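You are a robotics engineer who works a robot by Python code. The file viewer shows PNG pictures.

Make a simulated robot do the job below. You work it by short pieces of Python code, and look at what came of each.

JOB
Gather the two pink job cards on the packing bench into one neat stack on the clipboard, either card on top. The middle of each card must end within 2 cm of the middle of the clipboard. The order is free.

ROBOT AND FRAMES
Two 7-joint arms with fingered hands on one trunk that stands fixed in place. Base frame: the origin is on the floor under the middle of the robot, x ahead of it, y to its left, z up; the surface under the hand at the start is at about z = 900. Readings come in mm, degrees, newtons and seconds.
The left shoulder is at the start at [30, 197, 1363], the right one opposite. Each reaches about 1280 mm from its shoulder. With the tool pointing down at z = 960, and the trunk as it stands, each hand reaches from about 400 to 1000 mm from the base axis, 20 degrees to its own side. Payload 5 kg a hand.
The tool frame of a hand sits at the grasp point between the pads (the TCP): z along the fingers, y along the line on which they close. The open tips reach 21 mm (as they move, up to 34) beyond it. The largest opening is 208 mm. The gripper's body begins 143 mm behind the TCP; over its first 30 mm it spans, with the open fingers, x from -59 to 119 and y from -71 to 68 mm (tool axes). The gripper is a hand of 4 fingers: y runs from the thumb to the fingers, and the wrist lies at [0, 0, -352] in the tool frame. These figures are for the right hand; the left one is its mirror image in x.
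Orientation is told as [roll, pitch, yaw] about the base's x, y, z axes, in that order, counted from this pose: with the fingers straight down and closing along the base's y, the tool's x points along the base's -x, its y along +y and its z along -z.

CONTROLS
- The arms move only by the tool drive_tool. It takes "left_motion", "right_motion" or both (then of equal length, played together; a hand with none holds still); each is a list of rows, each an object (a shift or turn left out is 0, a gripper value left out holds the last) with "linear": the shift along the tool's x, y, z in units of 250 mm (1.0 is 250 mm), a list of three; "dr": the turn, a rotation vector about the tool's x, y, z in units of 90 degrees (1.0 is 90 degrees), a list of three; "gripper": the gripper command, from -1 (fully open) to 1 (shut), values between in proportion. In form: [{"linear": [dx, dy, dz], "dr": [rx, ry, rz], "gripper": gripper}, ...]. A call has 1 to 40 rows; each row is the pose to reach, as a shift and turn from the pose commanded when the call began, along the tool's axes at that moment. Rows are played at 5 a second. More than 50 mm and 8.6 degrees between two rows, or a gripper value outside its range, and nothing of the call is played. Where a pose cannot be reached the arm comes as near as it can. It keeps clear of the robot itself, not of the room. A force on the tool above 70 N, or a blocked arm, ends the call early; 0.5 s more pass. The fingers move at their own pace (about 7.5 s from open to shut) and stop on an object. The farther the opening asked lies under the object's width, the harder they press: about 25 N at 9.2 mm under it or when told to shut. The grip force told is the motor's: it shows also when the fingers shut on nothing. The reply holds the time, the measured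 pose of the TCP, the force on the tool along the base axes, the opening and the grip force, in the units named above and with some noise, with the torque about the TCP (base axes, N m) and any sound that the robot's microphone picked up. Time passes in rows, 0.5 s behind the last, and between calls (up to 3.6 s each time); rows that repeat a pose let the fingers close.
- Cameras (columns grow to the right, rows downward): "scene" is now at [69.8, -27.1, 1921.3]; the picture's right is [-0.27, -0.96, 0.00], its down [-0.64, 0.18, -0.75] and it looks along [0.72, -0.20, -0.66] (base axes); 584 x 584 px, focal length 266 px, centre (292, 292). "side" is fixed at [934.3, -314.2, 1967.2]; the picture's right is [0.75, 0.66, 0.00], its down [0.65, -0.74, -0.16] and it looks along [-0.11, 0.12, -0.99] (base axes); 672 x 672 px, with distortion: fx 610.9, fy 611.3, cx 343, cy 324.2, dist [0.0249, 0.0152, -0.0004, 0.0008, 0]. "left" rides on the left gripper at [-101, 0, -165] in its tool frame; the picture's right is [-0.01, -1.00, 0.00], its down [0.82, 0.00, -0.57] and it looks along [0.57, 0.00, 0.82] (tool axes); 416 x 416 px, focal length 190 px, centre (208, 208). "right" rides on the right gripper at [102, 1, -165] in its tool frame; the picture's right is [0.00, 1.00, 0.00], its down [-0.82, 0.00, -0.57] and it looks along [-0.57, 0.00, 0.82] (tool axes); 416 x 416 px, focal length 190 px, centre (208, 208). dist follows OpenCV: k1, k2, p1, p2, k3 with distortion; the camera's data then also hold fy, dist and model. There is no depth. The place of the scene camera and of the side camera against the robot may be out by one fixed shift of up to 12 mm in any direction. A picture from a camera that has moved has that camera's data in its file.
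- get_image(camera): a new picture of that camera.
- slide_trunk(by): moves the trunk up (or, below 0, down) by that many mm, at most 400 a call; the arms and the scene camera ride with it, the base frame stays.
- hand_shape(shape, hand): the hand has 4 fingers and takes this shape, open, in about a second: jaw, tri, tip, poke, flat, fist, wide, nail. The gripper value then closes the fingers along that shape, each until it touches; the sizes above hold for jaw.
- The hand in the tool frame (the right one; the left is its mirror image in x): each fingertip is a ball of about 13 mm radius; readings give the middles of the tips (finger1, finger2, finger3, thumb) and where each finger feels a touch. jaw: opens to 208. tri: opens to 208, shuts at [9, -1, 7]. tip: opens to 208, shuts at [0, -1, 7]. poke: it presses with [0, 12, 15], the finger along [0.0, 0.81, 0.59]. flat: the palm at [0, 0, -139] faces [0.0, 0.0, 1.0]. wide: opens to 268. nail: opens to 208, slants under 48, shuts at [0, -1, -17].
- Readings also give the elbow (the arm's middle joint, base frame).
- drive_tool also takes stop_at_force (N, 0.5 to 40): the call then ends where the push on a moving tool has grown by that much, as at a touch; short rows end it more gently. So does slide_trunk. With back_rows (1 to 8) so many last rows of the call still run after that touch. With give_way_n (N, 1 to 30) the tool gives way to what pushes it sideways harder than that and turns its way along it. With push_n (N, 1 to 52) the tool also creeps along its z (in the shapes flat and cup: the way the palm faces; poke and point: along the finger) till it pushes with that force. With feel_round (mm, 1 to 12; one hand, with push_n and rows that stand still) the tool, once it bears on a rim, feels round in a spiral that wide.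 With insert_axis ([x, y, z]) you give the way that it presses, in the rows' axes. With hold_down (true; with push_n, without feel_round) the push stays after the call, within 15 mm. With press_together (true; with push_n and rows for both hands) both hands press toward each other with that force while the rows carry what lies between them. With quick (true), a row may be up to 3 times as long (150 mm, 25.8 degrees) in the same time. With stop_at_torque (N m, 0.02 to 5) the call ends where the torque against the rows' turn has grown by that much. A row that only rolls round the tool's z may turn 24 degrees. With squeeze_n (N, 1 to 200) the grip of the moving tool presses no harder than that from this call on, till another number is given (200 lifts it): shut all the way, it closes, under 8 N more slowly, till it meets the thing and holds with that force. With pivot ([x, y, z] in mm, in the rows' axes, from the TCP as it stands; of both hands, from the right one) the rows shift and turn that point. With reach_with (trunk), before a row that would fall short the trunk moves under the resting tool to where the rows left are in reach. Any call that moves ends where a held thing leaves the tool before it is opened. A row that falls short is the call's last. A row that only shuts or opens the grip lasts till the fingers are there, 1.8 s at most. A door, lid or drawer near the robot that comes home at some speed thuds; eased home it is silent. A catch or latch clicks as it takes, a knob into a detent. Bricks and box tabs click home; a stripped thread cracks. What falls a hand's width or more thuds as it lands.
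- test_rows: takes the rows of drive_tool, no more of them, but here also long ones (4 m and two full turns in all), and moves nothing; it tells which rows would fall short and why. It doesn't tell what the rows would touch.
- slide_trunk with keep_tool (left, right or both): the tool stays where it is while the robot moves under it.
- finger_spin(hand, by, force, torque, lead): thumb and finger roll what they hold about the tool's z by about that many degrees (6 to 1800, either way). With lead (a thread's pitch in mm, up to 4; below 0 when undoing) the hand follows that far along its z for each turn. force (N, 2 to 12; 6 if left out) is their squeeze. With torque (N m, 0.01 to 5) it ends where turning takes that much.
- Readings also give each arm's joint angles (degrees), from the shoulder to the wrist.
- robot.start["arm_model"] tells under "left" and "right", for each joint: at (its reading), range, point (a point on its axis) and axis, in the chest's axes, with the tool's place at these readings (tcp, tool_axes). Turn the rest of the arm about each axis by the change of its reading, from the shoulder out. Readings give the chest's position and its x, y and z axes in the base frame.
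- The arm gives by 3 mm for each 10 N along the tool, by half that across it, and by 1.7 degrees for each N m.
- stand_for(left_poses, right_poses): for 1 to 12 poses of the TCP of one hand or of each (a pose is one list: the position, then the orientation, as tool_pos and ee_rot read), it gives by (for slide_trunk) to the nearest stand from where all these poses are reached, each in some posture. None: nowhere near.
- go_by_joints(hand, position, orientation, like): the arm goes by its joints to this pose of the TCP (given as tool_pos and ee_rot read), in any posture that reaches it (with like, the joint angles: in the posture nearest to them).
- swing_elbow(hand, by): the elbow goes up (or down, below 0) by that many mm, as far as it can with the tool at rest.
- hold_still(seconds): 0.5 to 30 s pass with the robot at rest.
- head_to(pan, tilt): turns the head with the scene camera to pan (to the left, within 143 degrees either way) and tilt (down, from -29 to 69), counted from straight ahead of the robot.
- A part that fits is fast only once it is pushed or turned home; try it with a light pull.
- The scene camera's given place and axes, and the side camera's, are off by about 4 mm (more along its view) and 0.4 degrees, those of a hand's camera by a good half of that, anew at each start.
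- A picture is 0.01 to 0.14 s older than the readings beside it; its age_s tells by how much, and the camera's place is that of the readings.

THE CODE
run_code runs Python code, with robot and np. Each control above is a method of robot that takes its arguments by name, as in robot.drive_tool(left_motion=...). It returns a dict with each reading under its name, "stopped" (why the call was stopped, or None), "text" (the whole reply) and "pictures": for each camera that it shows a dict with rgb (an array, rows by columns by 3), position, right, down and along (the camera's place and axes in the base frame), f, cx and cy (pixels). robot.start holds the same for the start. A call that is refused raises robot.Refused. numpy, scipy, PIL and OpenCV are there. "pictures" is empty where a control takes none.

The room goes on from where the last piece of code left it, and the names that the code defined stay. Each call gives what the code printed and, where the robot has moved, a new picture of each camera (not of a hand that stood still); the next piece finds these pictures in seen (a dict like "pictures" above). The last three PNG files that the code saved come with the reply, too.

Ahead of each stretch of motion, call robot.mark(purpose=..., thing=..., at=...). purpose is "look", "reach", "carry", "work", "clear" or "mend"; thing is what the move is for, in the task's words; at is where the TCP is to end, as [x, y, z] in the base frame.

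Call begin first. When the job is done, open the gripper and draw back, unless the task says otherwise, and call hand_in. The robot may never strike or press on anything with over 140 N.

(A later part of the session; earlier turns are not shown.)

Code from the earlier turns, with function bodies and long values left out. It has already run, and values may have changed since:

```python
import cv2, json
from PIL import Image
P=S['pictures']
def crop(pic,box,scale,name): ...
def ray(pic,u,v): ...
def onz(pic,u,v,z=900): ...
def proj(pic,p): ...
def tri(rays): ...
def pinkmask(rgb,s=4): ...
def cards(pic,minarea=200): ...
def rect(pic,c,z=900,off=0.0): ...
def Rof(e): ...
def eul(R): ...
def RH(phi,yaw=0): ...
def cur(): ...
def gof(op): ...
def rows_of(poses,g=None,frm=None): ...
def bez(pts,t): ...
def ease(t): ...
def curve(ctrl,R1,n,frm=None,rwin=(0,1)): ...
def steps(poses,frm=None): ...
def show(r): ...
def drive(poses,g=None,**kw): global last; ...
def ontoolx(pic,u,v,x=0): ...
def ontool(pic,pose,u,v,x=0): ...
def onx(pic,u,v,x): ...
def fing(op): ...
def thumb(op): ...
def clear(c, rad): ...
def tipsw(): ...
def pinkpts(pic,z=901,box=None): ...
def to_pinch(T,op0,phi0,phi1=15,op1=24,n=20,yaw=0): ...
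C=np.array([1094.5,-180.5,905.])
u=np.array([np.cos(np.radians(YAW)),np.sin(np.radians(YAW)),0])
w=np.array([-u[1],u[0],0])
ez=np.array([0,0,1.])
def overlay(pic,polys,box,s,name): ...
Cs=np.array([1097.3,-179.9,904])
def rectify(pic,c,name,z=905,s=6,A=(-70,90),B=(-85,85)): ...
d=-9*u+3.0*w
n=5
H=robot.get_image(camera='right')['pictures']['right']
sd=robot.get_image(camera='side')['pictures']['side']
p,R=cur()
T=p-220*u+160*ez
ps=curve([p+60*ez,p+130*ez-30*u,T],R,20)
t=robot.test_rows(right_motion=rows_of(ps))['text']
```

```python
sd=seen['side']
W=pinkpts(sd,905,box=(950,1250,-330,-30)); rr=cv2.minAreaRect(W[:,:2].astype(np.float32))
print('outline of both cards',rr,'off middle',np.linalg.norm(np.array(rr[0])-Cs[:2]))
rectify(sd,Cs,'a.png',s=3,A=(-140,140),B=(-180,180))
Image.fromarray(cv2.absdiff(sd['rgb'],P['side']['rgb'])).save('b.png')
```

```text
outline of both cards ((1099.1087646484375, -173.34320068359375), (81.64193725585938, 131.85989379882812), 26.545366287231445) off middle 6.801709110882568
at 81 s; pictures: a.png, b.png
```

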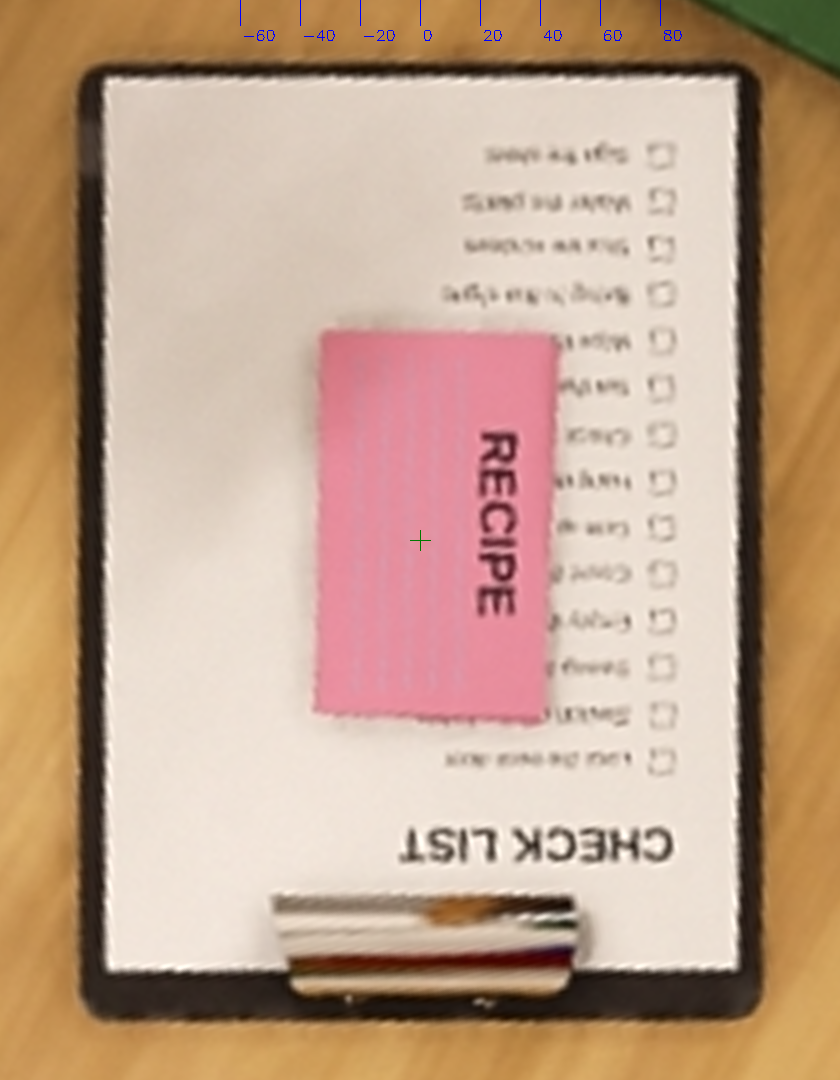

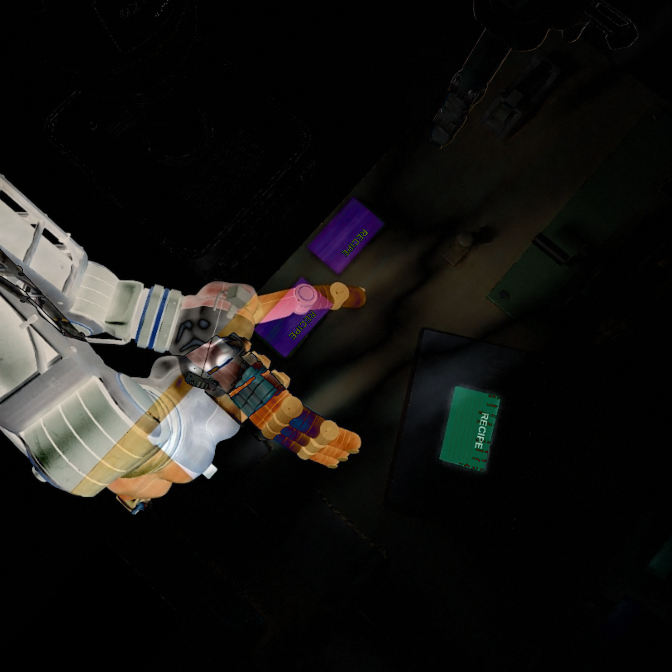

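Request:
hand_in()

```text
Handed in.
```

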